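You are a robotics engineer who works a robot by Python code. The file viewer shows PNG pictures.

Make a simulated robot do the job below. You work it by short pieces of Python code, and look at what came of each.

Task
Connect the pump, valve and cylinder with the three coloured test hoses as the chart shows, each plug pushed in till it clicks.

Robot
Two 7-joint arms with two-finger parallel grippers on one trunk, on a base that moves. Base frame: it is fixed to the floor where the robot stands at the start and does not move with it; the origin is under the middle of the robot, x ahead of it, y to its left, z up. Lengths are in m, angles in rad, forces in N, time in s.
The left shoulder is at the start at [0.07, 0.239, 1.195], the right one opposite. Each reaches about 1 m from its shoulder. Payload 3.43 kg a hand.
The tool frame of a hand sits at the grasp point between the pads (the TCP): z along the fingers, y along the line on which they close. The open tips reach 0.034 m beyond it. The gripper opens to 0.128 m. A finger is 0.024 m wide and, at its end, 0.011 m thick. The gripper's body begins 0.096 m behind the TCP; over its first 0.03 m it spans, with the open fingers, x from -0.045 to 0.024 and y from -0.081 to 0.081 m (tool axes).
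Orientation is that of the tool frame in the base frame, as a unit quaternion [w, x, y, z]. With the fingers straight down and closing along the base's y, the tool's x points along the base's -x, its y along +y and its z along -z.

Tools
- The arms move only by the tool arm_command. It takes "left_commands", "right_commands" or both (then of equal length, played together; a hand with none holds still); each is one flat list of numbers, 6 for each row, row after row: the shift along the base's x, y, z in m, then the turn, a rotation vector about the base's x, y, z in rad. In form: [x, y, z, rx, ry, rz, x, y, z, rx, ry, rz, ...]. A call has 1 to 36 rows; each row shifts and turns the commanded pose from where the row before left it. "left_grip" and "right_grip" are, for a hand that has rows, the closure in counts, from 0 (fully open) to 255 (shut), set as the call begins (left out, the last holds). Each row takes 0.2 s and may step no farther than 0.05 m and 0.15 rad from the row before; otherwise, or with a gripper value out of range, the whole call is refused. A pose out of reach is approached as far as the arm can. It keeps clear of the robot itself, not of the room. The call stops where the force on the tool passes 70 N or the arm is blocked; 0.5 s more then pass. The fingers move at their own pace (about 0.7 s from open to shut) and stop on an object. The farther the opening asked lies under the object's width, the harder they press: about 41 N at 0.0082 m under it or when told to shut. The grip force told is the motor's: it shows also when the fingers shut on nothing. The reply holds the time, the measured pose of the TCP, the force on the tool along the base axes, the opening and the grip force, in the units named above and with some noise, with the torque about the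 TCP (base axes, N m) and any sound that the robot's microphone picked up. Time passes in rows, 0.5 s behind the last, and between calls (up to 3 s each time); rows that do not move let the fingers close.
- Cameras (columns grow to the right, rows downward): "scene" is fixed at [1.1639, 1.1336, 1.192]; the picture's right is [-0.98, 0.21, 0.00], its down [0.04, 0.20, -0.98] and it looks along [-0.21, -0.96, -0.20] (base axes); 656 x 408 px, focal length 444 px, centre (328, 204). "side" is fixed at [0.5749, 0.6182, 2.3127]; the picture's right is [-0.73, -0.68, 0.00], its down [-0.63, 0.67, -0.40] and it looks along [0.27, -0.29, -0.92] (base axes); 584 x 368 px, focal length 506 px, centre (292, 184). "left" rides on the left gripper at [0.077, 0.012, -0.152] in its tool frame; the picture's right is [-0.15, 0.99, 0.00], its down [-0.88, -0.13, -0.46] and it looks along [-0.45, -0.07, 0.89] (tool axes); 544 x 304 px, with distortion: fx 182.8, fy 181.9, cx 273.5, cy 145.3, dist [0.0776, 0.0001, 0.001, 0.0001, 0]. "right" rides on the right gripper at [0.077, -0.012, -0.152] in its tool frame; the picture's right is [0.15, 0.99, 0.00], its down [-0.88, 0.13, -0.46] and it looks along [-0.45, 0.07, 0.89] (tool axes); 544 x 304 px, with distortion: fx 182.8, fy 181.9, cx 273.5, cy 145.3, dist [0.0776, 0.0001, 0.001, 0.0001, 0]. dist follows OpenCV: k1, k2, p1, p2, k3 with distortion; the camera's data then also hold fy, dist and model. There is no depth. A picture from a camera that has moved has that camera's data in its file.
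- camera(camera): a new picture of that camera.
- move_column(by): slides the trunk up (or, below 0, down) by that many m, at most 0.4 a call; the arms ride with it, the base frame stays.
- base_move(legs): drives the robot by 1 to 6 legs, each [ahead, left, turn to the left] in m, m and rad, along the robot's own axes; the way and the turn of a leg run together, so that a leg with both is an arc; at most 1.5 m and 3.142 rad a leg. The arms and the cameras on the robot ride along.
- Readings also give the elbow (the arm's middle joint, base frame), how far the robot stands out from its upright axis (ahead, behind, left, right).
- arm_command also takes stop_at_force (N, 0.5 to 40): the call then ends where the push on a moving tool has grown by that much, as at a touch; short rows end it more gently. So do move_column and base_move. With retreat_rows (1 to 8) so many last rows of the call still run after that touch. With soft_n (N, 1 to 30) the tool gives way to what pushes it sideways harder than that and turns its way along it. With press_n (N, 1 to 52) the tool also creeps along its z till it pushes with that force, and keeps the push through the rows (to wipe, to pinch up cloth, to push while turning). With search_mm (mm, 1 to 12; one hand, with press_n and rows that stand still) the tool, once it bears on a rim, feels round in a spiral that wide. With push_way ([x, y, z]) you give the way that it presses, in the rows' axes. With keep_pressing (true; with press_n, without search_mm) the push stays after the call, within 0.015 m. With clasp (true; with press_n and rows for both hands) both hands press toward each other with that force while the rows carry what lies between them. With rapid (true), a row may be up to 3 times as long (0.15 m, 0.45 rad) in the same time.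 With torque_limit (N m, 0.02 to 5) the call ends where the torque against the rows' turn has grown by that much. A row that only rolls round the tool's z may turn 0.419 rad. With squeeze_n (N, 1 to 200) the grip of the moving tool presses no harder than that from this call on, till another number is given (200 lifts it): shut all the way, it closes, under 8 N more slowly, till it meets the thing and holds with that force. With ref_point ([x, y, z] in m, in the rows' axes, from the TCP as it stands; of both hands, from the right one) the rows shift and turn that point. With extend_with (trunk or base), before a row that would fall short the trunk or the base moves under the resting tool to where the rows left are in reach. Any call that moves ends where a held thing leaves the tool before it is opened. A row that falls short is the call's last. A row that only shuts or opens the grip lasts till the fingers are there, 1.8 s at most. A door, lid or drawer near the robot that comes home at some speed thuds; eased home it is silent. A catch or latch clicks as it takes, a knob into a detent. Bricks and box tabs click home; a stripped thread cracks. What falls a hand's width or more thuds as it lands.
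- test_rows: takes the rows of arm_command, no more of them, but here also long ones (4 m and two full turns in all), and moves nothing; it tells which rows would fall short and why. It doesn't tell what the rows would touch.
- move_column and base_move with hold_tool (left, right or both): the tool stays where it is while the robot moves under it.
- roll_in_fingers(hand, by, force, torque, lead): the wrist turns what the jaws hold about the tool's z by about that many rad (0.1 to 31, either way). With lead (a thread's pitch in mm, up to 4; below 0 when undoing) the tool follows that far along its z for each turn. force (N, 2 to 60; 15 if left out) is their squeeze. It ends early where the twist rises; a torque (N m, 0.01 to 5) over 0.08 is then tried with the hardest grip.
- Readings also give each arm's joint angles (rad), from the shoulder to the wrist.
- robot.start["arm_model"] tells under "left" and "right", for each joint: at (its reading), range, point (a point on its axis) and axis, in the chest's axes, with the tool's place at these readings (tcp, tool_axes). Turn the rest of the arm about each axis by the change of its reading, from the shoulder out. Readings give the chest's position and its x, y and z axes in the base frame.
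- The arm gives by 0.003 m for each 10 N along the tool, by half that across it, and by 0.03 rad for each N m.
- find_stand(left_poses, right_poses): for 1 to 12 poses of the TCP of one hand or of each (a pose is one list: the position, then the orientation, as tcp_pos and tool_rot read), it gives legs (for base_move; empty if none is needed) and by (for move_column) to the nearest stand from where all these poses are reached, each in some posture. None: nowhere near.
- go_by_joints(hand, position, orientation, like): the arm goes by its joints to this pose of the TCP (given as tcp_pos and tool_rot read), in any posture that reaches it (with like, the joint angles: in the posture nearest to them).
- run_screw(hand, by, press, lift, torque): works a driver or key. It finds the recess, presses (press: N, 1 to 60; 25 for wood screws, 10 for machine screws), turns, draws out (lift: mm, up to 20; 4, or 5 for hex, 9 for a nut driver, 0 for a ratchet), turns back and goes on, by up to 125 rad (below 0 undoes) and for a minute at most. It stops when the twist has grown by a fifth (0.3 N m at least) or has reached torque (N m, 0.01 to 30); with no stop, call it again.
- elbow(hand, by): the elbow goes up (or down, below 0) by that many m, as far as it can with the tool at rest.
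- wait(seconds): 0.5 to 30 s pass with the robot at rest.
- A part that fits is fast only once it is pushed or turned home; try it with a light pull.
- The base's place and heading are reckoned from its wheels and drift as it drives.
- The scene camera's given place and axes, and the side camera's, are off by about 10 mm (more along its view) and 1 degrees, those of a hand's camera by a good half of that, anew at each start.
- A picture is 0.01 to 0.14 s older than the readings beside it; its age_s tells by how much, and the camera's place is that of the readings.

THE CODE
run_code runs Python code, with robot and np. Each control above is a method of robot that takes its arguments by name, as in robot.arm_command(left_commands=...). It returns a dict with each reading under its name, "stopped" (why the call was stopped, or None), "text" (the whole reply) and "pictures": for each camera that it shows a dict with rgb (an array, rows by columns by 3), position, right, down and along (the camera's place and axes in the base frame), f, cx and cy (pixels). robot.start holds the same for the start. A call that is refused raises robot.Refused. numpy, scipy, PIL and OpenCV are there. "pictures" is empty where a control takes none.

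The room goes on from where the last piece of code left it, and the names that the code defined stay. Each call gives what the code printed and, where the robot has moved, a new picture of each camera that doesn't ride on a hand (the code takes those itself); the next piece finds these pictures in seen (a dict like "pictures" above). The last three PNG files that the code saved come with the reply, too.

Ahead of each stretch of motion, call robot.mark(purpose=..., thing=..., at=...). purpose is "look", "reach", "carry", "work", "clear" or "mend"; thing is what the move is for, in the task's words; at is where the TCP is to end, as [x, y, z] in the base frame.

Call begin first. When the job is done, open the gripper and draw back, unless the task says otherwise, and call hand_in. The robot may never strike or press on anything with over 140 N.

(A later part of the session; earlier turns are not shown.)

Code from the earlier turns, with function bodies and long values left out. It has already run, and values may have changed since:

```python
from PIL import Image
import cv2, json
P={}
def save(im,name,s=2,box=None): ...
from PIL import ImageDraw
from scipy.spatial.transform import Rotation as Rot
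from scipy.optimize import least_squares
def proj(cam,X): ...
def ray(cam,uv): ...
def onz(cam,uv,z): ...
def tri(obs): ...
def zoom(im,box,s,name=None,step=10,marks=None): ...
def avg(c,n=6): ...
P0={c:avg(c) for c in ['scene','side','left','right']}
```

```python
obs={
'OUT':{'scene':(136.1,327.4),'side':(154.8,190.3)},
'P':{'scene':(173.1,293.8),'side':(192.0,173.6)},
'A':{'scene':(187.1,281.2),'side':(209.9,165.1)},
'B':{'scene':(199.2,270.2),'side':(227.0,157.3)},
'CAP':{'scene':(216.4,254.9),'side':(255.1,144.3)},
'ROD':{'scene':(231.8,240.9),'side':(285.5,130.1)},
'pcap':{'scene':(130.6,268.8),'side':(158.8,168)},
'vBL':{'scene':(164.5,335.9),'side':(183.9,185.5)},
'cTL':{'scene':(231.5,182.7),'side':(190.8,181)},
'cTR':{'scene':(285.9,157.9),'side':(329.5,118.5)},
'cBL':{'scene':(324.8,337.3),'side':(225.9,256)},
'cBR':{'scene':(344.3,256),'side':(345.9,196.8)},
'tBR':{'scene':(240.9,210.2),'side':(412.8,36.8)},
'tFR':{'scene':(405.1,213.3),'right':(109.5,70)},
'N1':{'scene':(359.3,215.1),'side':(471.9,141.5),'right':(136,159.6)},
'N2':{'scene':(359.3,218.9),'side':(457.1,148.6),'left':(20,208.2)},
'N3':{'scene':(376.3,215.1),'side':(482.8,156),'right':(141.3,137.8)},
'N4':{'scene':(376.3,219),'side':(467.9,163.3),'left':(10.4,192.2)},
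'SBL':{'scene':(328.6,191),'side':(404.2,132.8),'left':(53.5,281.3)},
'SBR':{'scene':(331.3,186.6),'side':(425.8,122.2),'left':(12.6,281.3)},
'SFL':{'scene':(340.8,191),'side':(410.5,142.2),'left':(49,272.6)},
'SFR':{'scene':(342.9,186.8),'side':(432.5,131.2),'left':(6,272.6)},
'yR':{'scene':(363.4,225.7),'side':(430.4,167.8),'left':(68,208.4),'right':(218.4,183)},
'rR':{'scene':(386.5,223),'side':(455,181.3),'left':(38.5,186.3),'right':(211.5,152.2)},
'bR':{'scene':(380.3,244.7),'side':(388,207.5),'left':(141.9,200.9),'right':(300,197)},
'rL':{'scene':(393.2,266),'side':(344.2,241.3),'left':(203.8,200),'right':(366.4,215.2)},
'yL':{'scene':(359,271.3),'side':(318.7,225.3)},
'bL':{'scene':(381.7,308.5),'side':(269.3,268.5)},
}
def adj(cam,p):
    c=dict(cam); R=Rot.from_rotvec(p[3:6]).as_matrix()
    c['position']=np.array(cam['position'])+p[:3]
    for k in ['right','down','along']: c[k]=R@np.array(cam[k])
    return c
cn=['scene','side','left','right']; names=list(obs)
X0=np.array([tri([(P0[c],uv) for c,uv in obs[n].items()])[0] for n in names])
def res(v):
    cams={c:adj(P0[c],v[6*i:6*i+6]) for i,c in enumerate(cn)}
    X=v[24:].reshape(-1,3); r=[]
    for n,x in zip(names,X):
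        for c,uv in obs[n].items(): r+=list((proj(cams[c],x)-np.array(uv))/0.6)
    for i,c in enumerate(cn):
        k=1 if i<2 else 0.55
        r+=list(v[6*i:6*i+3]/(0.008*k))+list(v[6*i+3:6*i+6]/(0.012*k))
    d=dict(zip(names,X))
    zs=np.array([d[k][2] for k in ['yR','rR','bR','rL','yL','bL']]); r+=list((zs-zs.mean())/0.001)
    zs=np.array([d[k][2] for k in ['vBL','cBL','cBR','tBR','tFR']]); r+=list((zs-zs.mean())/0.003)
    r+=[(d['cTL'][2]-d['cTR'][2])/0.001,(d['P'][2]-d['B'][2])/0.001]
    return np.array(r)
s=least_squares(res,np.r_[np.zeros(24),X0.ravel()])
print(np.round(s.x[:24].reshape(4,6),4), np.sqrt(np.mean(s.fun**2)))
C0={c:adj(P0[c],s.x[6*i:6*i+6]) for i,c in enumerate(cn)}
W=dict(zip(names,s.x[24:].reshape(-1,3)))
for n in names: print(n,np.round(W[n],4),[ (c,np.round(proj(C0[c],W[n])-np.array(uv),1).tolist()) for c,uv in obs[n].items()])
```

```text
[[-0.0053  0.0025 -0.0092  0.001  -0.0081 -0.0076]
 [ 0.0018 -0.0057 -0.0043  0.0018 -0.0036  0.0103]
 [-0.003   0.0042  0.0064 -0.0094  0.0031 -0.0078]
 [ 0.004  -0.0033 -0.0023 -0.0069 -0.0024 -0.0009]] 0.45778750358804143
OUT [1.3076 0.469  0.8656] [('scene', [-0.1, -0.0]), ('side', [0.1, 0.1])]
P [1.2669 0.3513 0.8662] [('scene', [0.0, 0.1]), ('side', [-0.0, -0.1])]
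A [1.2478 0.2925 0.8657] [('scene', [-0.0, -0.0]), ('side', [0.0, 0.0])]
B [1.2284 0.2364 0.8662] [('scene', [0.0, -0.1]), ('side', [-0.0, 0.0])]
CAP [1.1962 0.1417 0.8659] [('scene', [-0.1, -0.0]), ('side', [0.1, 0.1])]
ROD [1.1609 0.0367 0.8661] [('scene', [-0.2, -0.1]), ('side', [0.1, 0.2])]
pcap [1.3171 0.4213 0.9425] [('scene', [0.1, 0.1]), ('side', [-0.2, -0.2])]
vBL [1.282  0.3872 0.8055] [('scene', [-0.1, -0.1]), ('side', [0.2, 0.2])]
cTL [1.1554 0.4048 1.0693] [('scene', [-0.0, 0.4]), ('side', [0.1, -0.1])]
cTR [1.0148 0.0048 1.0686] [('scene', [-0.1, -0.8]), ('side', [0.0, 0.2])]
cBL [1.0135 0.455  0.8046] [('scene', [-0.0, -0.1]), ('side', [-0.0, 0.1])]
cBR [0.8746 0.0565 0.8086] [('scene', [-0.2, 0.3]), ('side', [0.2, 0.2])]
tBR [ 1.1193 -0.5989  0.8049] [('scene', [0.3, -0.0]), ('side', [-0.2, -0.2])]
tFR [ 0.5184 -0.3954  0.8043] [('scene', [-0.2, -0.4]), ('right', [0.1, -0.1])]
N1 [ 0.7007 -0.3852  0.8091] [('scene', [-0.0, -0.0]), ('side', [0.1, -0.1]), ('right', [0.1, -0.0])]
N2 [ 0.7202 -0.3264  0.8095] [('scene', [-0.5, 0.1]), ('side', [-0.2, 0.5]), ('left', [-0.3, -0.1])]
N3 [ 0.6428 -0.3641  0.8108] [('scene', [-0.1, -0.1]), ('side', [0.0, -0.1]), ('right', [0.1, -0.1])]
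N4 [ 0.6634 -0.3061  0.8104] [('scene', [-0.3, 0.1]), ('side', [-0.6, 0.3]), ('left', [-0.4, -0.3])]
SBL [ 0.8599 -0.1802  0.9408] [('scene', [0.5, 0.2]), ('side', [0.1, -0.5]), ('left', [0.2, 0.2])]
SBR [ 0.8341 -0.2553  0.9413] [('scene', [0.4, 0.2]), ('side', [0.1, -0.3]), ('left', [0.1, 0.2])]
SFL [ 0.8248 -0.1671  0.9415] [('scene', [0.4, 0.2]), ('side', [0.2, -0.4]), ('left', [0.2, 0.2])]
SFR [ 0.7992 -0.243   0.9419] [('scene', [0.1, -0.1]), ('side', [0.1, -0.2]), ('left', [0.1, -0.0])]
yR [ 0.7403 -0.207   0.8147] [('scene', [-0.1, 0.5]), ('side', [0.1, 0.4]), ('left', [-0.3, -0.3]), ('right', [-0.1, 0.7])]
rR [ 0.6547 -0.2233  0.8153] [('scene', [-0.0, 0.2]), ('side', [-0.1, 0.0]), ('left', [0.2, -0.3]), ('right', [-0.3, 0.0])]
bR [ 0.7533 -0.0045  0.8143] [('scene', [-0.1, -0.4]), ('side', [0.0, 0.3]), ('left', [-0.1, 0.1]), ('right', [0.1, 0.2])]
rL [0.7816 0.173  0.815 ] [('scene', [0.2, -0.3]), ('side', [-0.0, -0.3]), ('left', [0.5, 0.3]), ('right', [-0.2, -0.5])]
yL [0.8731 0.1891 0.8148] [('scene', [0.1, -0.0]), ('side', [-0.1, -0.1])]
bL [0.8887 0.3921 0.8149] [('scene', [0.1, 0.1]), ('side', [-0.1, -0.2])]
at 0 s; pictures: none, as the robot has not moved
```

```python
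d=W['OUT']-W['ROD']; th=-np.arctan2(d[0],d[1]); print(np.degrees(th))
U=np.array([np.cos(th),np.sin(th),0]);V=np.array([-np.sin(th),np.cos(th),0]);Z=np.array([0,0,1.])
B2T=np.array([U,V,Z])
def T(p): return B2T@np.array(p)
def Bf(t): return B2T.T@np.array(t)
for n in names: print(n,np.round(T(W[n]),4))
for nm,uv,z in [('foot back left',(216.4,331.5),0.807),('gusset back',(237.5,310.8),0.809),('gusset front',(310,313.5),0.809)]:
    print(nm,np.round(T(onz(C0['scene'],uv,z)),3))
print('tFL',T(onz(C0['side'],(194.2,345.2),0.805)))
zoom(P0['scene']['rgb'],(390,55,560,200),9,'a.png')
zoom(P0['scene']['rgb'],(200,140,360,350),6,'b.png')
zoom(P0['side']['rgb'],(340,100,584,368),5,'c.png')
```

```text
-18.74142210831545
OUT [1.0876 0.8642 0.8656]
P [1.0868 0.7397 0.8662]
A [1.0876 0.6779 0.8657]
B [1.0873 0.6185 0.8662]
CAP [1.0873 0.5185 0.8659]
ROD [1.0876 0.4078 0.8661]
pcap [1.1119 0.8221 0.9425]
vBL [1.0896 0.7785 0.8055]
cTL [0.9641 0.7545 1.0693]
cTR [0.9594 0.3306 1.0686]
cBL [0.8136 0.7565 0.8046]
cBR [0.81   0.3345 0.8086]
tBR [ 1.2524 -0.2075  0.8049]
tFR [ 0.6179 -0.2079  0.8043]
N1 [ 0.7874 -0.1396  0.8091]
N2 [ 0.7869 -0.0777  0.8095]
N3 [ 0.7257 -0.1383  0.8108]
N4 [ 0.7266 -0.0767  0.8104]
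SBL [0.8722 0.1057 0.9408]
SBR [0.872  0.0262 0.9413]
SFL [0.8347 0.1068 0.9415]
SFR [0.8349 0.0266 0.9419]
yR [0.7676 0.0418 0.8147]
rR [ 0.6917 -0.0011  0.8153]
bR [0.7148 0.2378 0.8143]
rL [0.6846 0.415  0.815 ]
yL [0.766  0.4596 0.8148]
bL [0.7156 0.6568 0.8149]
foot back left [1.004 0.758 0.807]
gusset back [0.991 0.679 0.809]
gusset front [0.851 0.678 0.809]
tFL [0.61833571 0.94549266 0.805     ]
at 0 s; pictures: a.png, b.png, c.png
```

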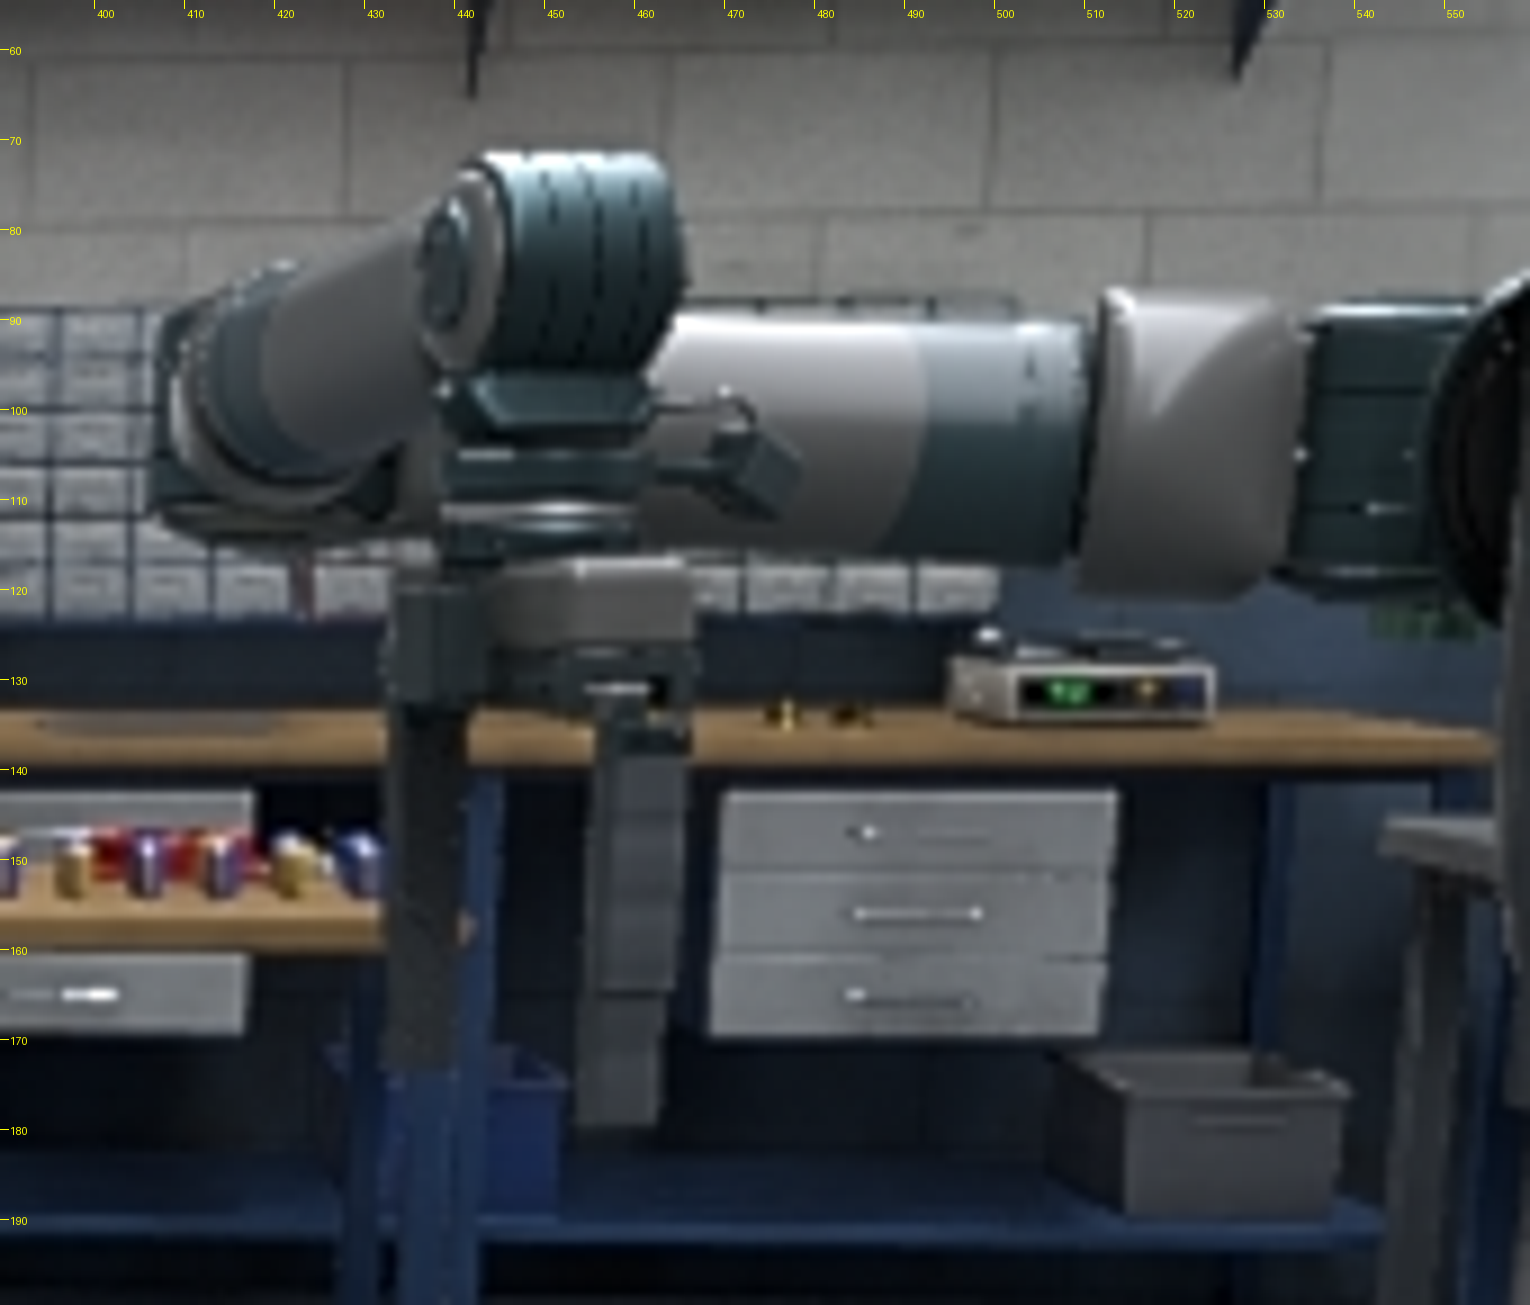

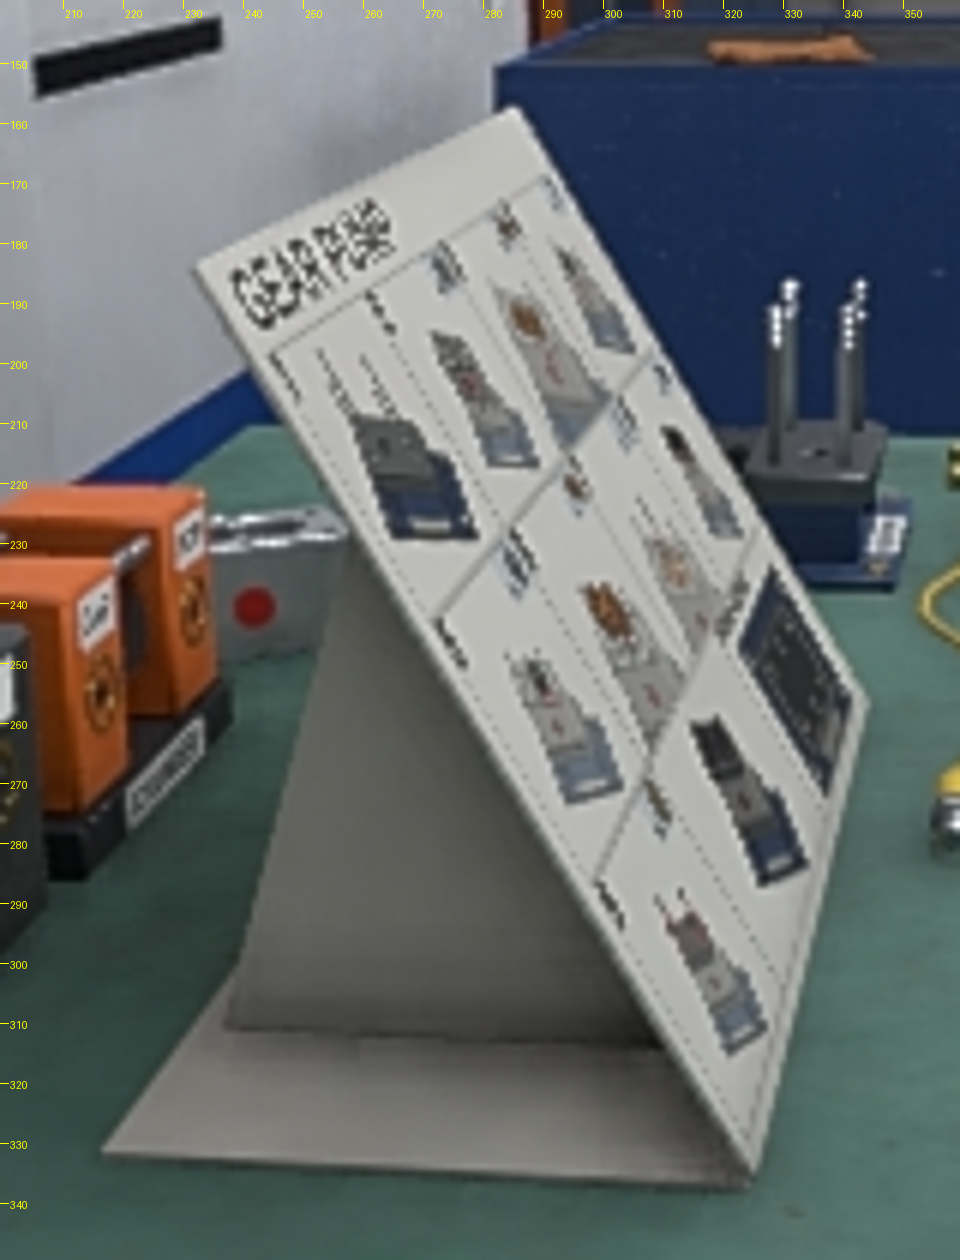

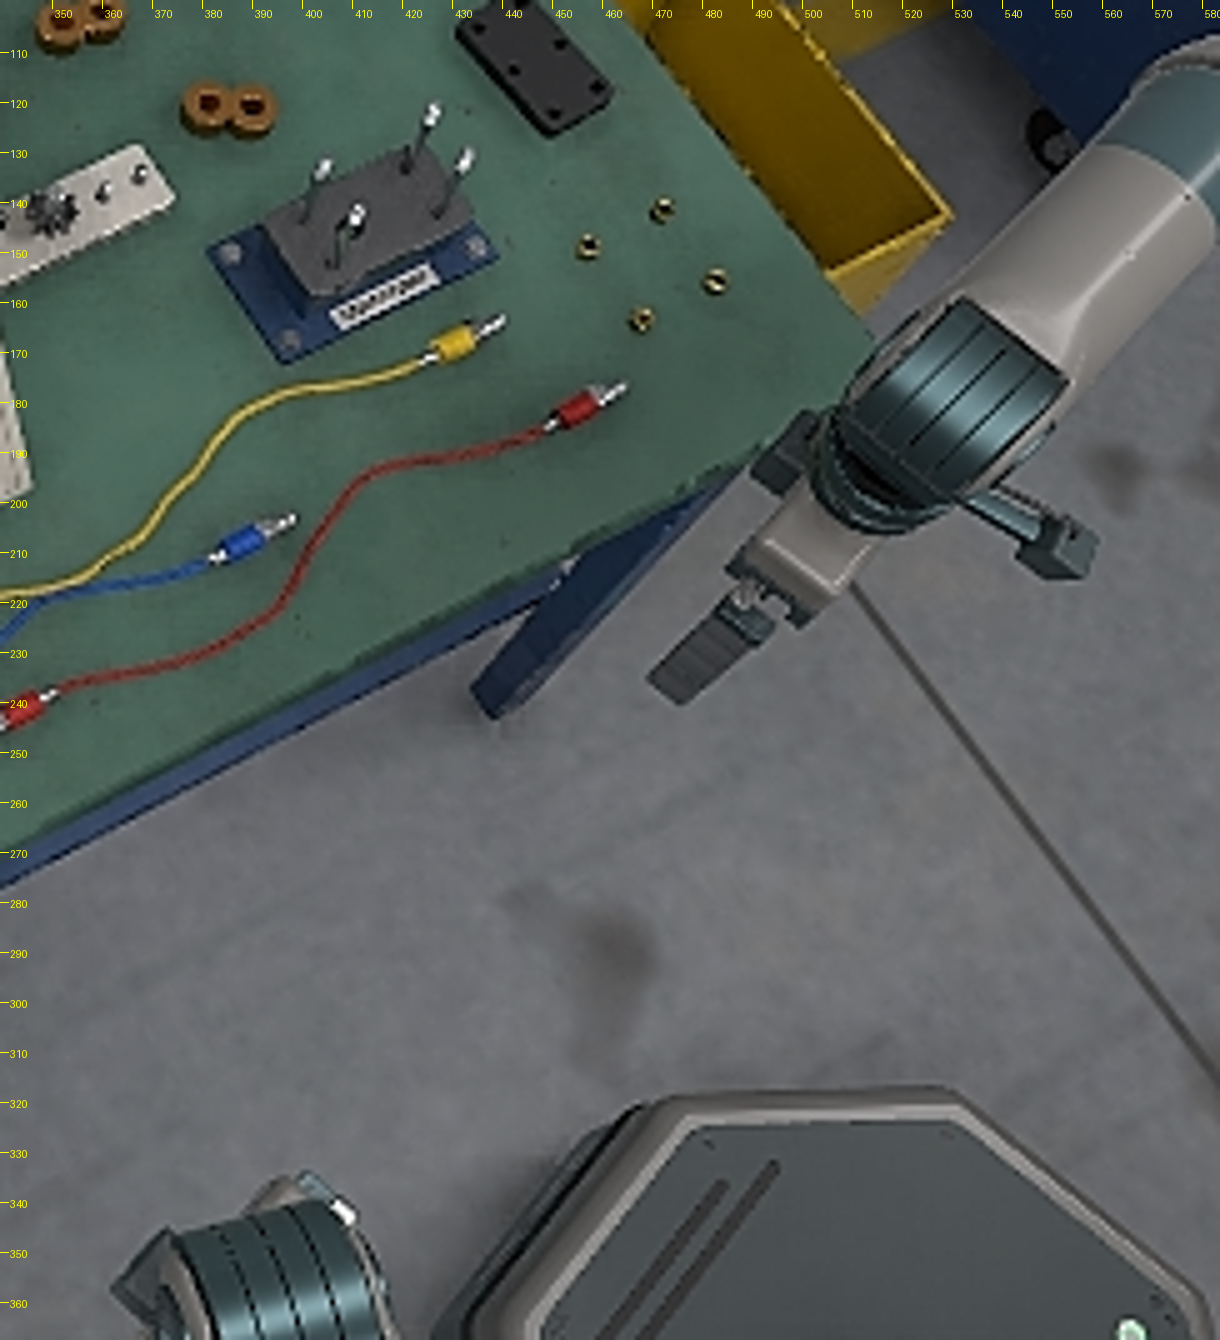

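```python
def t2(o): 
    X,e=tri([(C0[c],uv) for c,uv in o.items()]); return X,e
# base top front-right corner
print('base',t2({'side':(477,325),'scene':(514.5,352)}))
zoom(P0['scene']['rgb'],(480,230,656,408),6,'a.png')
zoom(P0['left']['rgb'],(60,0,400,220),4.5,'b.png')
for nm,o in {'chartBL':{'scene':(34,236.5),'side':(126,131.5)},'chartBR':{'scene':(170.5,186.5),'side':(259.3,74.5)},'chartTR':{'scene':(160.3,63),'side':(253,9)},
 'blueFL':{'scene':(162,240.5),'side':(190.5,149.5)},'blueFR':{'scene':(179.5,229.5),'side':(211.5,139.5)},
 'motor':{'scene':(71,245),'side':(129,153)},'pumpFL':{'scene':(105,307),'side':(130.5,190)},'pumpFR':{'scene':(147.5,276),'side':(166.5,174)},
 'valveFL':{'scene':(160,277.5),'side':(177.5,171)},'valveFR':{'scene':(204,244.5),'side':(235.5,146.5)},
 'cylF':{'scene':(233,220.7),'side':(292,119.5)}}.items():
    X,e=t2(o); print(nm,np.round(T(X),3),e)
def Rz(a): return Rot.from_rotvec([0,0,a]).as_matrix()
def Ry(a): return Rot.from_rotvec([0,a,0]).as_matrix()
def Rx(a): return Rot.from_rotvec([a,0,0]).as_matrix()
R0=np.diag([-1.,1,-1])
def quat(R):
    q=Rot.from_matrix(R).as_quat(); return [q[3],q[0],q[1],q[2]]
def q2R(q): return Rot.from_quat([q[1],q[2],q[3],q[0]]).as_matrix()
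def pose(t,Rt): return list(Bf(t))+quat(B2T.T@Rt)
for al in [0,12]:
    Rt=Ry(np.radians(al))@R0
    r=robot.find_stand(left_poses=[pose([1.07,0.864,0.892],Rt),pose([1.07,0.62,0.892],Rt)],right_poses=[pose([1.07,0.74,0.892],Rt),pose([1.07,0.41,0.892],Rt)])
    print(r['text'])
```

```text
base (array([ 0.27004268, -0.04081852,  0.39672816]), [array([0.3, 1.5]), array([-1.7, -0.5])])
chartBL [1.234 0.861 1.003] [array([0.5, 0.2]), array([-0.2, -0.2])]
chartBR [1.229 0.423 1.006] [array([-0.3, -0.1]), array([0.2, 0.2])]
chartTR [1.227 0.424 1.294] [array([0.6, 0.3]), array([-0.4, -0.4])]
blueFL [1.114 0.713 0.957] [array([-0.8, -0.3]), array([0.4, 0.4])]
blueFR [1.113 0.644 0.96 ] [array([-1.3, -0.5]), array([0.6, 0.7])]
motor [1.165 0.878 0.998] [array([-0.3, -0.1]), array([0.1, 0.1])]
pumpFL [1.092 0.924 0.926] [array([0.3, 0.1]), array([-0.1, -0.1])]
pumpFR [1.091 0.81  0.926] [array([0.5, 0.2]), array([-0.2, -0.2])]
valveFL [1.091 0.776 0.911] [array([-0.8, -0.3]), array([0.3, 0.3])]
valveFR [1.087 0.584 0.91 ] [array([0.2, 0.1]), array([-0.1, -0.1])]
cylF [1.09  0.383 0.912] [array([-0., -0.]), array([ 0., -0.])]
legs: None
by: None
legs: None
by: None
at 0 s; pictures: scene, side, a.png, b.png
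```

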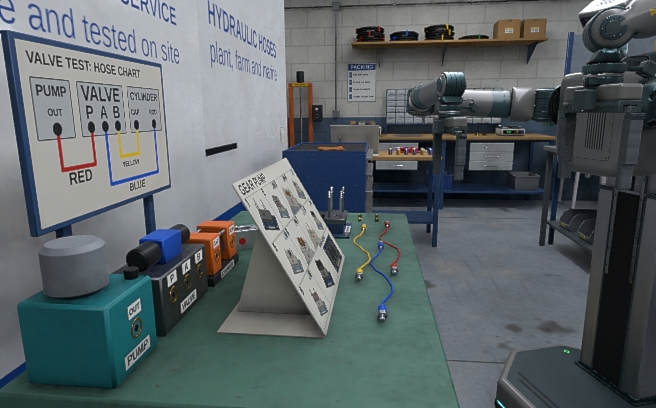

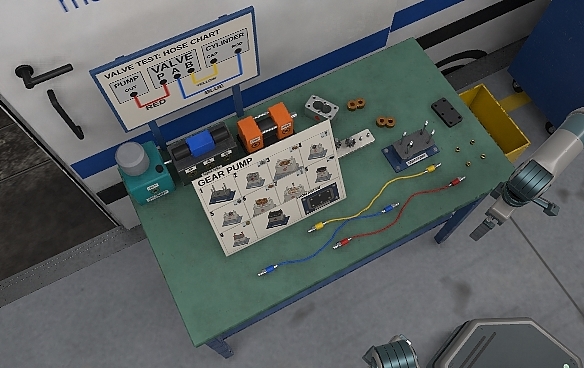

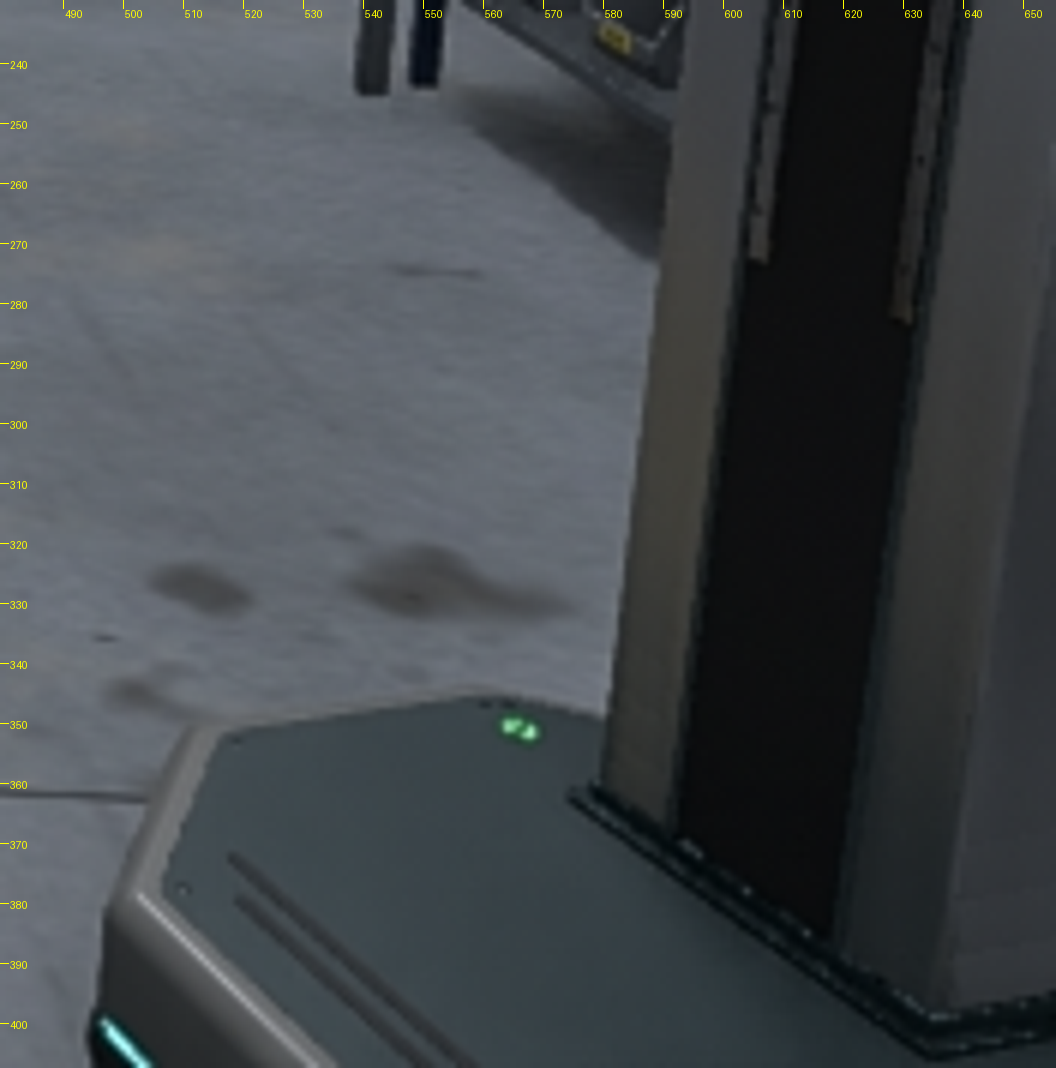

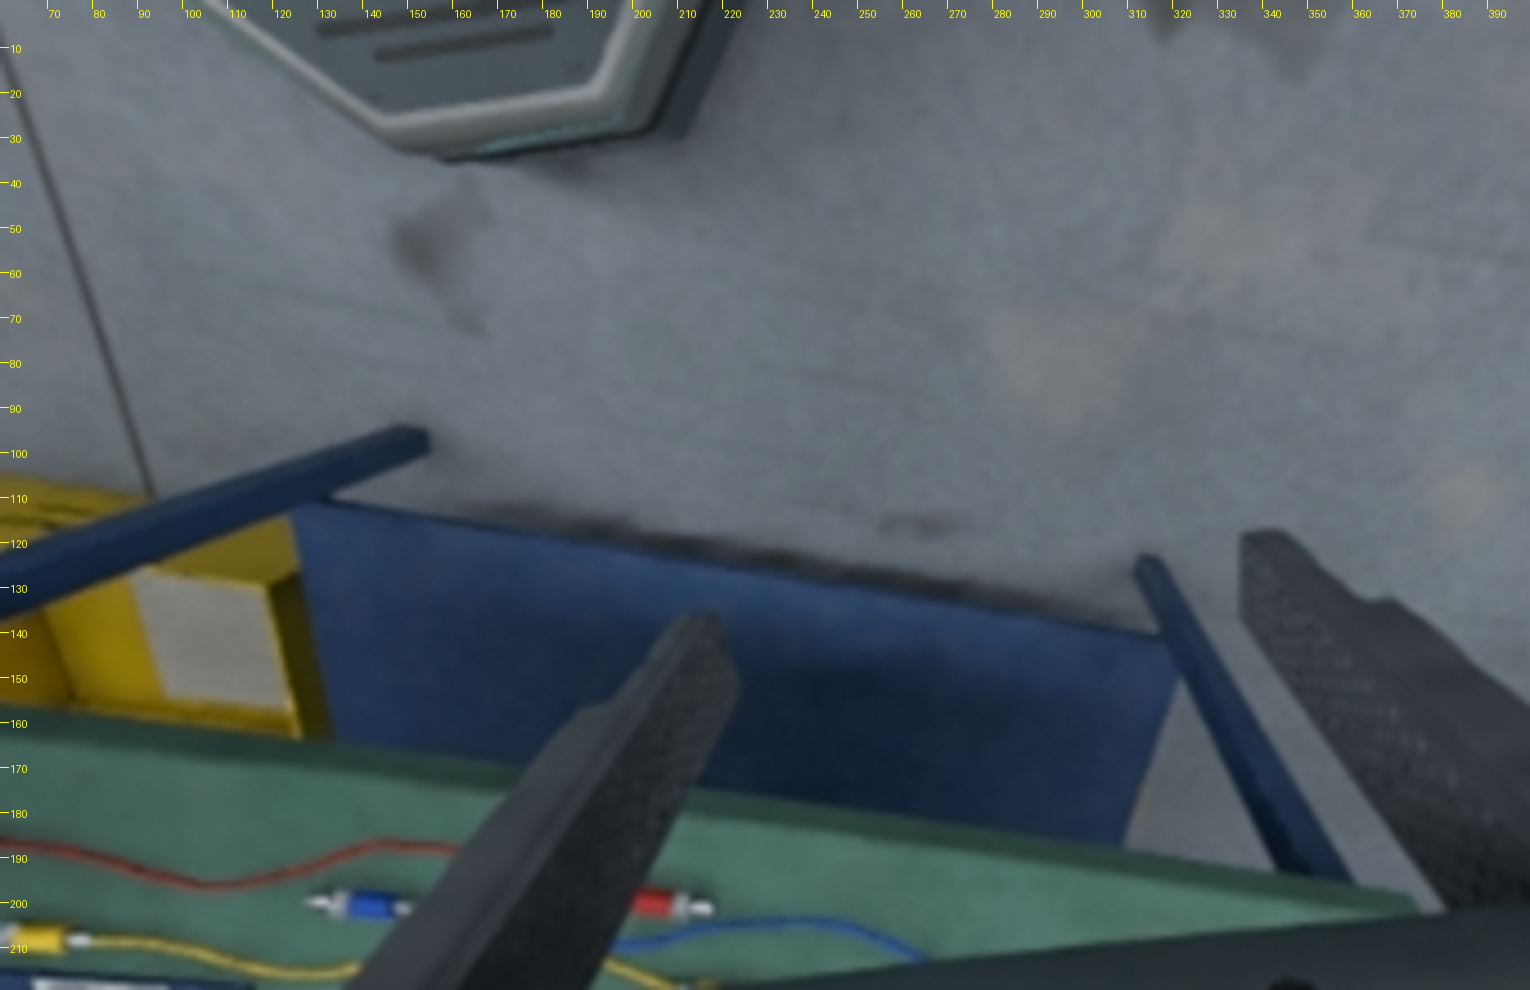

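```python
def uzline(c,uv):
    o,d=ray(C0[c],uv); o=T(o); d=T(d); return o,d
for c,uv in [('left',(133,110.5)),('left',(318,141)),('left',(220,125)),('right',(215,79)),('right',(340,141.5)),('side',(400,246)),('side',(350,272.5))]:
    o,d=uzline(c,uv); print(c,[np.round((o+d*(z-o[2])/d[2])[:2],3).tolist() for z in (0.1,0.15,0.2,0.25,0.3)])
for c,uv in [('left',(154,96)),('left',(312,124)),('right',(228,68)),('side',(438,243)),('side',(227,358))]:
    print('leg',c,np.round(T(onz(C0[c],uv,0)),3))
print('base',t2({'side':(477,325),'scene':(515.5,351.5),'left':(145,25)}))
print('base',t2({'scene':(506.5,377.5),'left':(189.5,18)}))
print(np.round(onz(C0['left'],(203,28),0.25),3),np.round(onz(C0['left'],(158,35),0.25),3))
for al in [0,12]:
    Rt=Ry(np.radians(al))@R0
    for lp,rp in [(0.864,None),(0.62,None),(None,0.41),(None,0.74),(0.68,0.41)]:
        kw={}
        if lp: kw['left_poses']=[pose([1.07,lp,0.892],Rt)]
        if rp: kw['right_poses']=[pose([1.07,rp,0.892],Rt)]
        r=robot.find_stand(**kw); print(al,lp,rp,r['text'].replace('\n',' '))
```

```text
left [[0.739, -0.249], [0.717, -0.214], [0.696, -0.179], [0.674, -0.143], [0.653, -0.108]]
left [[0.738, 0.938], [0.717, 0.921], [0.695, 0.904], [0.674, 0.887], [0.653, 0.87]]
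left [[0.738, 0.271], [0.717, 0.284], [0.695, 0.296], [0.674, 0.309], [0.653, 0.321]]
right [[0.725, -0.196], [0.712, -0.185], [0.699, -0.174], [0.687, -0.163], [0.674, -0.153]]
right [[0.723, 0.639], [0.71, 0.611], [0.698, 0.582], [0.685, 0.554], [0.672, 0.526]]
side [[0.708, 0.036], [0.699, 0.052], [0.691, 0.069], [0.683, 0.085], [0.675, 0.102]]
side [[0.708, 0.297], [0.7, 0.308], [0.692, 0.318], [0.683, 0.329], [0.675, 0.339]]
leg left [ 0.655 -0.176  0.   ]
leg left [0.658 0.892 0.   ]
leg right [ 0.658 -0.169  0.   ]
leg side [ 0.653 -0.164  0.   ]
leg side [0.647 0.937 0.   ]
base (array([ 0.27096135, -0.03204657,  0.39999456]), [array([-1. ,  2.9]), array([-1.3,  0.5]), array([-3.2,  0.3])])
base (array([0.3110167 , 0.09580101, 0.37013754]), [array([21.5,  6.9]), array([-5.4, 16.3])])
[0.285 0.139 0.25 ] [ 0.285 -0.067  0.25 ]
0 0.864 None legs: [[0.525, 0.45, 0.0], [0.0, 0.0, -0.524]] by: 0.0
0 0.62 None legs: [[0.45, 0.225, 0.0], [0.0, 0.0, -0.524]] by: 0.0
0 None 0.41 legs: [[0.375, 0.075, 0.0], [0.0, 0.0, 0.524]] by: 0.0
0 None 0.74 legs: [[0.525, 0.45, 0.0], [0.0, 0.0, 0.262]] by: 0.0
0 0.68 0.41 legs: [[0.525, 0.45, 0.0], [0.0, 0.0, -0.262]] by: 0.0
12 0.864 None legs: [[0.525, 0.45, 0.0], [0.0, 0.0, -1.047]] by: 0.0
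12 0.62 None legs: [[0.45, 0.225, 0.0], [0.0, 0.0, -1.047]] by: 0.0
12 None 0.41 legs: [[0.45, 0.225, 0.0], [0.0, 0.0, 0.262]] by: 0.0
12 None 0.74 legs: [[0.525, 0.45, 0.0], [0.0, 0.0, 0.524]] by: 0.0
12 0.68 0.41 legs: None by: None
at 0 s; pictures: scene, side
```

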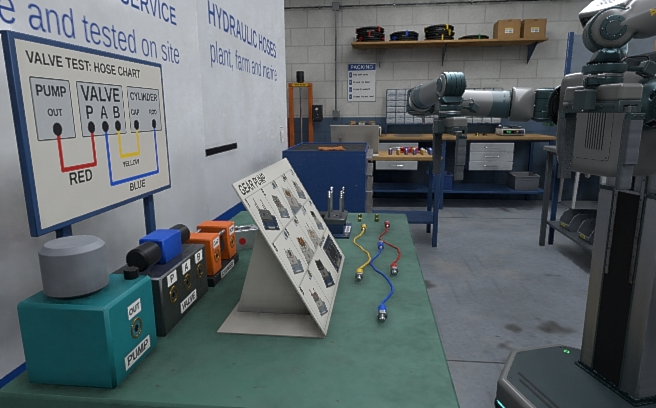

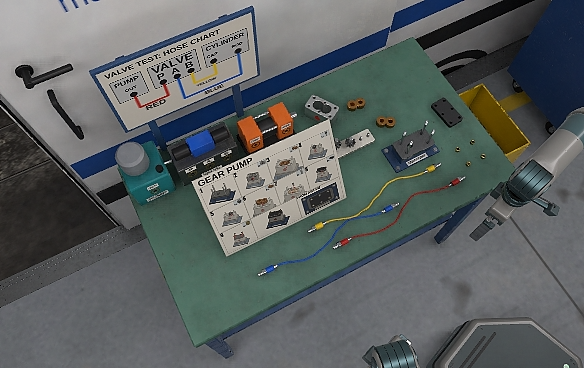

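```python
AM=robot.start['arm_model']
def fk(side,q):
    m=AM[side]; R=np.eye(3); t=np.zeros(3); pts=[]
    for i in range(7):
        p=np.array(m['point'][i]); a=np.array(m['axis'][i]); a=a/np.linalg.norm(a)
        pts.append(R@p+t)
        Ri=Rot.from_rotvec(a*(q[i]-m['at'][i])).as_matrix()
        t=R@(p-Ri@p)+t; R=R@Ri
    return R@np.array(m['tcp'])+t, R@np.array(m['tool_axes']).T, np.array(pts)
def ik(side,p,Rt,q0,w=0.003):
    rg=np.array(AM[side]['range']); q0=np.clip(q0,rg[:,0]+.031,rg[:,1]-.031)
    def f(q):
        a,R,_=fk(side,q); return np.r_[a-p,0.3*Rot.from_matrix(R@Rt.T).as_rotvec(),w*(q-q0)]
    s=least_squares(f,q0,bounds=(rg[:,0]+.03,rg[:,1]-.03)); return s.x,np.linalg.norm(s.fun[:6])
def Rh(psi): return Rz(np.radians(psi-180))@R0   # hand down, tool x at bench yaw psi
chest=np.array([0.36,0.68,1.194+0.12])
def sim(side,wps,q):
    q=np.array(q)
    for k in range(1,len(wps)):
        for a in np.linspace(0,1,9)[1:]:
            w=np.array(wps[k-1])*(1-a)+a*np.array(wps[k])
            q,e=ik(side,w[:3]-chest,Rh(w[3]),q)
        pts=fk(side,q)[2]
        print(side,wps[k],np.round(q,2),round(e,4),'elbow',np.round(pts[3]+chest,2))
    return q
sim('left',[[0.855,1.11,1.2,180],[0.685,0.415,0.95,90],[0.685,0.415,0.84,90],[0.75,0.6,1.2,45],[1.04,0.864,1.2,0],[1.07,0.864,0.89,0],[1.04,0.864,1.15,0],[0.766,0.46,1.1,90],[0.766,0.46,0.84,90],[0.8,0.55,1.2,45],[1.04,0.618,1.2,0],[1.07,0.618,0.89,0]],AM['left']['at'])
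sim('right',[[0.87,0.578,1.136,180],[0.69,0,0.95,-90],[0.69,0,0.84,-90],[0.75,0.25,1.2,-45],[1.04,0.63,1.2,0],[1.04,0.63,0.95,0],[1.07,0.74,0.89,0],[1.04,0.74,1.15,0],[0.766,0.04,1.1,-90],[0.766,0.04,0.84,-90],[0.8,0.25,1.2,-45],[1.04,0.39,1.2,0],[1.07,0.518,0.89,0]],AM['right']['at'])
for uv in [(490,215),(483,213),(540,168)]: print(np.round(T(onz(C0['left'],uv,0)),2),np.round(T(onz(C0['left'],uv,0.5)),2))
```

```text
left [0.685, 0.415, 0.95, 90] [-1.12  2.54  1.01  2.48  1.51 -0.6   0.25] 0.379 elbow [0.76 1.14 1.46]
left [0.685, 0.415, 0.84, 90] [-1.12  2.54  0.83  2.48  1.35 -0.5   0.27] 0.4299 elbow [0.76 1.14 1.46]
left [0.75, 0.6, 1.2, 45] [-1.12  2.54  1.46  2.33  1.92 -1.12 -0.67] 0.1581 elbow [0.76 1.14 1.47]
left [1.04, 0.864, 1.2, 0] [-1.12  2.54  1.18  1.57  1.93 -1.37 -2.27] 0.0409 elbow [0.76 1.14 1.47]
left [1.07, 0.864, 0.89, 0] [-1.12  2.54  0.56  1.79  1.82 -0.58 -2.23] 0.1672 elbow [0.76 1.15 1.45]
left [1.04, 0.864, 1.15, 0] [-1.12  2.54  1.06  1.62  1.93 -1.24 -2.26] 0.0466 elbow [0.76 1.14 1.46]
left [0.766, 0.46, 1.1, 90] [-1.12  2.54  1.25  2.36  1.74 -0.8   0.13] 0.2895 elbow [0.76 1.14 1.47]
left [0.766, 0.46, 0.84, 90] [-1.12  2.54  0.8   2.4   1.36 -0.51  0.19] 0.3916 elbow [0.76 1.14 1.45]
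left [0.8, 0.55, 1.2, 45] [-1.12  2.54  1.42  2.25  1.89 -1.05 -0.75] 0.1997 elbow [0.76 1.14 1.47]
left [1.04, 0.618, 1.2, 0] [-1.12  2.54  1.27  1.86  1.88 -1.06 -1.96] 0.2003 elbow [0.76 1.14 1.47]
left [1.07, 0.618, 0.89, 0] [-1.12  2.54  0.77  1.97  1.67 -0.56 -1.92] 0.3076 elbow [0.76 1.14 1.45]
right [0.69, 0, 0.95, -90] [ 1.31  1.75 -1.73  1.81 -1.63  1.16  1.64] 0.0 elbow [0.38 0.01 1.32]
right [0.69, 0, 0.84, -90] [ 1.19  1.61 -1.91  1.67 -1.64  0.86  1.66] 0.0 elbow [0.44 0.01 1.3 ]
right [0.75, 0.25, 1.2, -45] [ 1.69  1.41 -1.31  2.26 -1.31  1.85  1.67] 0.0 elbow [0.52 0.02 1.33]
right [1.04, 0.63, 1.2, 0] [ 1.68  0.26 -1.42  1.28 -1.52  1.77  1.04] 0.0 elbow [0.85 0.36 1.37]
right [1.04, 0.63, 0.95, 0] [ 1.36  0.26 -1.57  1.27 -1.75  1.46  1.02] 0.0 elbow [0.84 0.36 1.23]
right [1.07, 0.74, 0.89, 0] [ 1.29 -0.09 -1.59  0.76 -1.77  1.38  0.87] 0.0 elbow [0.83 0.51 1.2 ]
right [1.04, 0.74, 1.15, 0] [ 1.62  0.02 -1.44  1.1  -1.59  1.71  1.08] 0.0 elbow [0.85 0.46 1.34]
right [0.766, 0.04, 1.1, -90] [ 1.48  1.64 -1.43  1.82 -1.55  1.62  1.76] 0.0 elbow [0.43 0.01 1.32]
right [0.766, 0.04, 0.84, -90] [ 1.14  1.46 -1.77  1.63 -1.67  0.95  1.77] 0.0 elbow [0.49 0.02 1.28]
right [0.8, 0.25, 1.2, -45] [ 1.69  1.32 -1.34  2.12 -1.36  1.85  1.62] 0.0 elbow [0.56 0.03 1.34]
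right [1.04, 0.39, 1.2, 0] [ 1.67  0.68 -1.4   1.41 -1.53  1.81  0.74] 0.0 elbow [0.78 0.19 1.35]
right [1.07, 0.518, 0.89, 0] [ 1.27  0.39 -1.54  1.17 -1.79  1.39  0.79] 0.0 elbow [0.82 0.31 1.2 ]
[1.2  2.52 0.  ] [0.82 1.73 0.5 ]
[1.19 2.46 0.  ] [0.81 1.69 0.5 ]
[0.72 2.52 0.  ] [0.53 1.72 0.5 ]
at 0 s; pictures: none, as the robot has not moved
```

```python
rng=np.random.default_rng(0)
def allik(side,p,Rt,n=25):
    rg=np.array(AM[side]['range']); out=[]
    for i in range(n):
        q,e=ik(side,p,Rt,rng.uniform(rg[:,0],rg[:,1]),w=0.0005)
        if e<0.001: out.append(q)
    return out
for tgt,psi in [([0.685,0.415,0.84],90),([1.07,0.618,0.89],0)]:
    print(tgt)
    for q in allik('left',np.array(tgt)-chest,Rh(psi),30): print(np.round(q,2),np.round(fk('left',q)[2][3]+chest,2))
```

```text
[0.685, 0.415, 0.84]
[ 1.14 -0.37 -1.87  1.47  1.18 -1.4   0.36] [0.77 0.73 1.14]
[ 1.13 -0.37 -1.87  1.47 -1.96  1.41 -2.78] [0.77 0.73 1.14]
[ 1.14 -0.37 -1.87  1.47 -1.96  1.4  -2.78] [0.77 0.73 1.14]
[ 0.51 -0.37 -1.27  1.47  0.42 -1.94 -0.14] [0.63 0.73 0.98]
[ 1.14 -0.37 -1.87  1.47  1.18 -1.4   0.36] [0.77 0.73 1.14]
[ 1.03 -0.35 -1.77  1.47  1.08 -1.52  0.31] [0.76 0.74 1.11]
[ 0.51 -0.37 -1.27  1.47  0.41 -1.94 -0.15] [0.62 0.73 0.98]
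[ 1.14 -0.37 -1.87  1.47 -1.96  1.4  -2.78] [0.77 0.73 1.14]
[ 0.51 -0.37 -1.27  1.47  0.42 -1.94 -0.14] [0.63 0.73 0.98]
[ 0.51 -0.37 -1.27  1.47  0.41 -1.94 -0.15] [0.62 0.73 0.98]
[ 1.14 -0.37 -1.87  1.47 -1.96  1.4  -2.78] [0.77 0.73 1.14]
[ 0.51 -0.37 -1.27  1.47  0.42 -1.94 -0.14] [0.63 0.73 0.98]
[1.07, 0.618, 0.89]
[ 1.33 -0.09 -1.71  0.76 -1.65  1.32  0.88] [0.84 0.85 1.21]
[ 1.3  -0.09 -1.63  0.76  1.41 -1.36 -2.27] [0.83 0.85 1.2 ]
[ 1.39 -0.1  -1.86  0.76 -1.5   1.25  0.88] [0.84 0.84 1.23]
[ 1.42 -0.11 -1.97  0.76  1.75 -1.2  -2.27] [0.84 0.84 1.24]
[ 1.21 -0.09 -1.37  0.76 -1.98  1.47  0.84] [0.83 0.85 1.17]
[ 1.29 -0.09 -1.58  0.76  1.37 -1.38 -2.27] [0.83 0.85 1.2 ]
[ 0.97 -0.26 -0.56  0.76  0.33 -1.71 -2.56] [0.78 0.79 1.11]
[ 1.51 -0.17 -2.26  0.76 -1.08  1.08  0.82] [0.84 0.82 1.27]
at 0 s; pictures: none, as the robot has not moved
```

```python
stand=np.array([0.365,0.52,0]); chest=stand+[0,0,1.314]
qL,e=ik('left',np.array([0.766,0.46,1.04])-chest,Rh(90),[1.4,0.3,-1.65,1.9,1.3,-1.4,0.0]); print(np.round(qL,2),e)
qR,e=ik('right',np.array([0.755,0.045,1.04])-chest,Rh(-90),[1.4,1.2,-1.6,1.9,-1.6,1.4,1.7]); print(np.round(qR,2),e)
for side,q1 in [('left',qL),('right',qR)]:
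    q0=np.array(AM[side]['at'])
    for a in np.linspace(0,1,11):
        p,R,pts=fk(side,q0+(q1-q0)*a); print(side,round(a,1),np.round(p+[0,0,1.314],2),np.round(R[:,2],2),'elbow',np.round(pts[3]+[0,0,1.314],2))
sim('left',[[0.766,0.46,1.04,90],[0.766,0.46,0.84,90],[0.8,0.55,1.2,45],[1.04,0.618,1.15,0],[1.07,0.618,0.89,0],[1.04,0.618,1.15,0],[0.715,0.657,1.1,90],[0.715,0.657,0.84,90],[0.8,0.68,1.2,45],[1.04,0.678,1.15,0],[1.07,0.678,0.89,0],[1.04,0.678,1.15,0],[0.685,0.415,1.1,90],[0.685,0.415,0.84,90]],qL)
sim('right',[[0.755,0.045,1.04,-90],[0.766,0.04,0.84,-90],[0.8,0.25,1.2,-45],[1.04,0.39,1.15,0],[1.07,0.518,0.89,0]],qR);
```

```text
[ 1.5   0.14 -1.61  2.08  1.48 -1.56  0.37] 2.3095699156975392e-05
[ 1.44  1.53 -1.56  2.24 -1.65  1.48  2.28] 3.757209889472458e-05
left 0.0 [0.49 0.43 1.2 ] [ 0.01  0.   -1.  ] elbow [0.2  0.57 1.55]
left 0.1 [0.45 0.48 1.17] [ 0.03 -0.1  -0.99] elbow [0.14 0.62 1.49]
left 0.2 [0.43 0.5  1.12] [ 0.03 -0.23 -0.97] elbow [0.1  0.66 1.41]
left 0.3 [0.42 0.47 1.07] [ 0.02 -0.36 -0.93] elbow [0.1  0.67 1.32]
left 0.4 [0.43 0.4  1.02] [-0.03 -0.48 -0.88] elbow [0.13 0.66 1.24]
left 0.5 [0.44 0.31 1.  ] [-0.1  -0.55 -0.83] elbow [0.18 0.63 1.17]
left 0.6 [0.45 0.21 0.99] [-0.19 -0.56 -0.81] elbow [0.26 0.58 1.13]
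left 0.7 [0.45 0.11 1.01] [-0.25 -0.5  -0.83] elbow [0.34 0.51 1.13]
left 0.8 [0.44 0.03 1.02] [-0.26 -0.37 -0.89] elbow [0.41 0.44 1.16]
left 0.9 [ 0.42 -0.03  1.03] [-0.18 -0.19 -0.96] elbow [0.47 0.35 1.21]
left 1.0 [ 0.4  -0.06  1.04] [-0. -0. -1.] elbow [0.49 0.27 1.28]
right 0.0 [ 0.5  -0.1   1.14] [ 0.01  0.   -1.  ] elbow [ 0.45 -0.43  1.33]
right 0.1 [ 0.51 -0.14  1.13] [ 0.    0.01 -1.  ] elbow [ 0.43 -0.47  1.33]
right 0.2 [ 0.51 -0.18  1.12] [ 0.    0.02 -1.  ] elbow [ 0.4  -0.51  1.32]
right 0.3 [ 0.51 -0.22  1.1 ] [ 0.    0.02 -1.  ] elbow [ 0.38 -0.54  1.31]
right 0.4 [ 0.5  -0.26  1.09] [ 0.    0.03 -1.  ] elbow [ 0.34 -0.57  1.31]
right 0.5 [ 0.49 -0.3   1.08] [ 0.    0.03 -1.  ] elbow [ 0.31 -0.59  1.31]
right 0.6 [ 0.48 -0.34  1.07] [ 0.    0.03 -1.  ] elbow [ 0.27 -0.62  1.3 ]
right 0.7 [ 0.46 -0.38  1.06] [ 0.    0.02 -1.  ] elbow [ 0.24 -0.63  1.3 ]
right 0.8 [ 0.44 -0.41  1.05] [ 0.    0.02 -1.  ] elbow [ 0.2  -0.65  1.3 ]
right 0.9 [ 0.42 -0.44  1.05] [ 0.    0.01 -1.  ] elbow [ 0.16 -0.66  1.3 ]
right 1.0 [ 0.39 -0.48  1.04] [-0.  0. -1.] elbow [ 0.11 -0.67  1.31]
left [0.766, 0.46, 0.84, 90] [ 1.21  0.13 -1.87  1.88  1.12 -1.37  0.29] 0.0 elbow [0.83 0.78 1.16]
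left [0.8, 0.55, 1.2, 45] [ 1.77  0.38 -1.44  2.11  1.84 -1.65 -0.6 ] 0.0 elbow [0.83 0.89 1.4 ]
left [1.04, 0.618, 1.15, 0] [ 1.64  0.38 -1.5   1.4   1.62 -1.68 -2.11] 0.0 elbow [0.84 0.89 1.35]
left [1.07, 0.618, 0.89, 0] [ 1.31  0.29 -1.63  1.14  1.4  -1.35 -2.26] 0.0 elbow [0.84 0.85 1.21]
left [1.04, 0.618, 1.15, 0] [ 1.64  0.38 -1.5   1.4   1.62 -1.68 -2.11] 0.0 elbow [0.84 0.89 1.35]
left [0.715, 0.657, 1.1, 90] [ 1.64  0.63 -1.58  2.48  1.67 -1.55  0.28] 0.0146 elbow [0.8  0.98 1.34]
left [0.715, 0.657, 0.84, 90] [ 1.22  0.6  -1.99  2.29  0.93 -1.33  0.27] 0.0 elbow [0.77 0.97 1.17]
left [0.8, 0.68, 1.2, 45] [ 1.9   0.72 -1.59  2.25  1.89 -1.56 -0.82] 0.0 elbow [0.76 1.02 1.43]
left [1.04, 0.678, 1.15, 0] [ 1.72  0.5  -1.63  1.45  1.7  -1.6  -2.19] 0.0 elbow [0.82 0.93 1.37]
left [1.07, 0.678, 0.89, 0] [ 1.37  0.39 -1.75  1.19  1.49 -1.27 -2.31] 0.0 elbow [0.83 0.89 1.23]
left [1.04, 0.678, 1.15, 0] [ 1.72  0.5  -1.63  1.45  1.7  -1.6  -2.19] 0.0 elbow [0.82 0.93 1.37]
left [0.685, 0.415, 1.1, 90] [ 1.78 -0.05 -1.67  2.15  1.69 -1.36  0.61] 0.0 elbow [0.85 0.7  1.4 ]
left [0.685, 0.415, 0.84, 90] [ 1.37 -0.12 -2.12  1.95  1.17 -1.18  0.63] 0.0 elbow [0.84 0.68 1.22]
right [0.766, 0.04, 0.84, -90] [ 1.14  1.36 -1.79  2.   -1.96  1.04  2.32] 0.0 elbow [ 0.54 -0.13  1.26]
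right [0.8, 0.25, 1.2, -45] [ 1.77  0.99 -1.43  2.27 -1.28  1.73  2.1 ] 0.0 elbow [ 0.69 -0.06  1.37]
right [1.04, 0.39, 1.15, 0] [ 1.64  0.44 -1.5   1.43 -1.52  1.68  1.  ] 0.0 elbow [0.83 0.13 1.35]
right [1.07, 0.518, 0.89, 0] [ 1.31  0.08 -1.64  0.97 -1.74  1.36  0.92] 0.0 elbow [0.85 0.28 1.2 ]
at 0 s; pictures: none, as the robot has not moved
```

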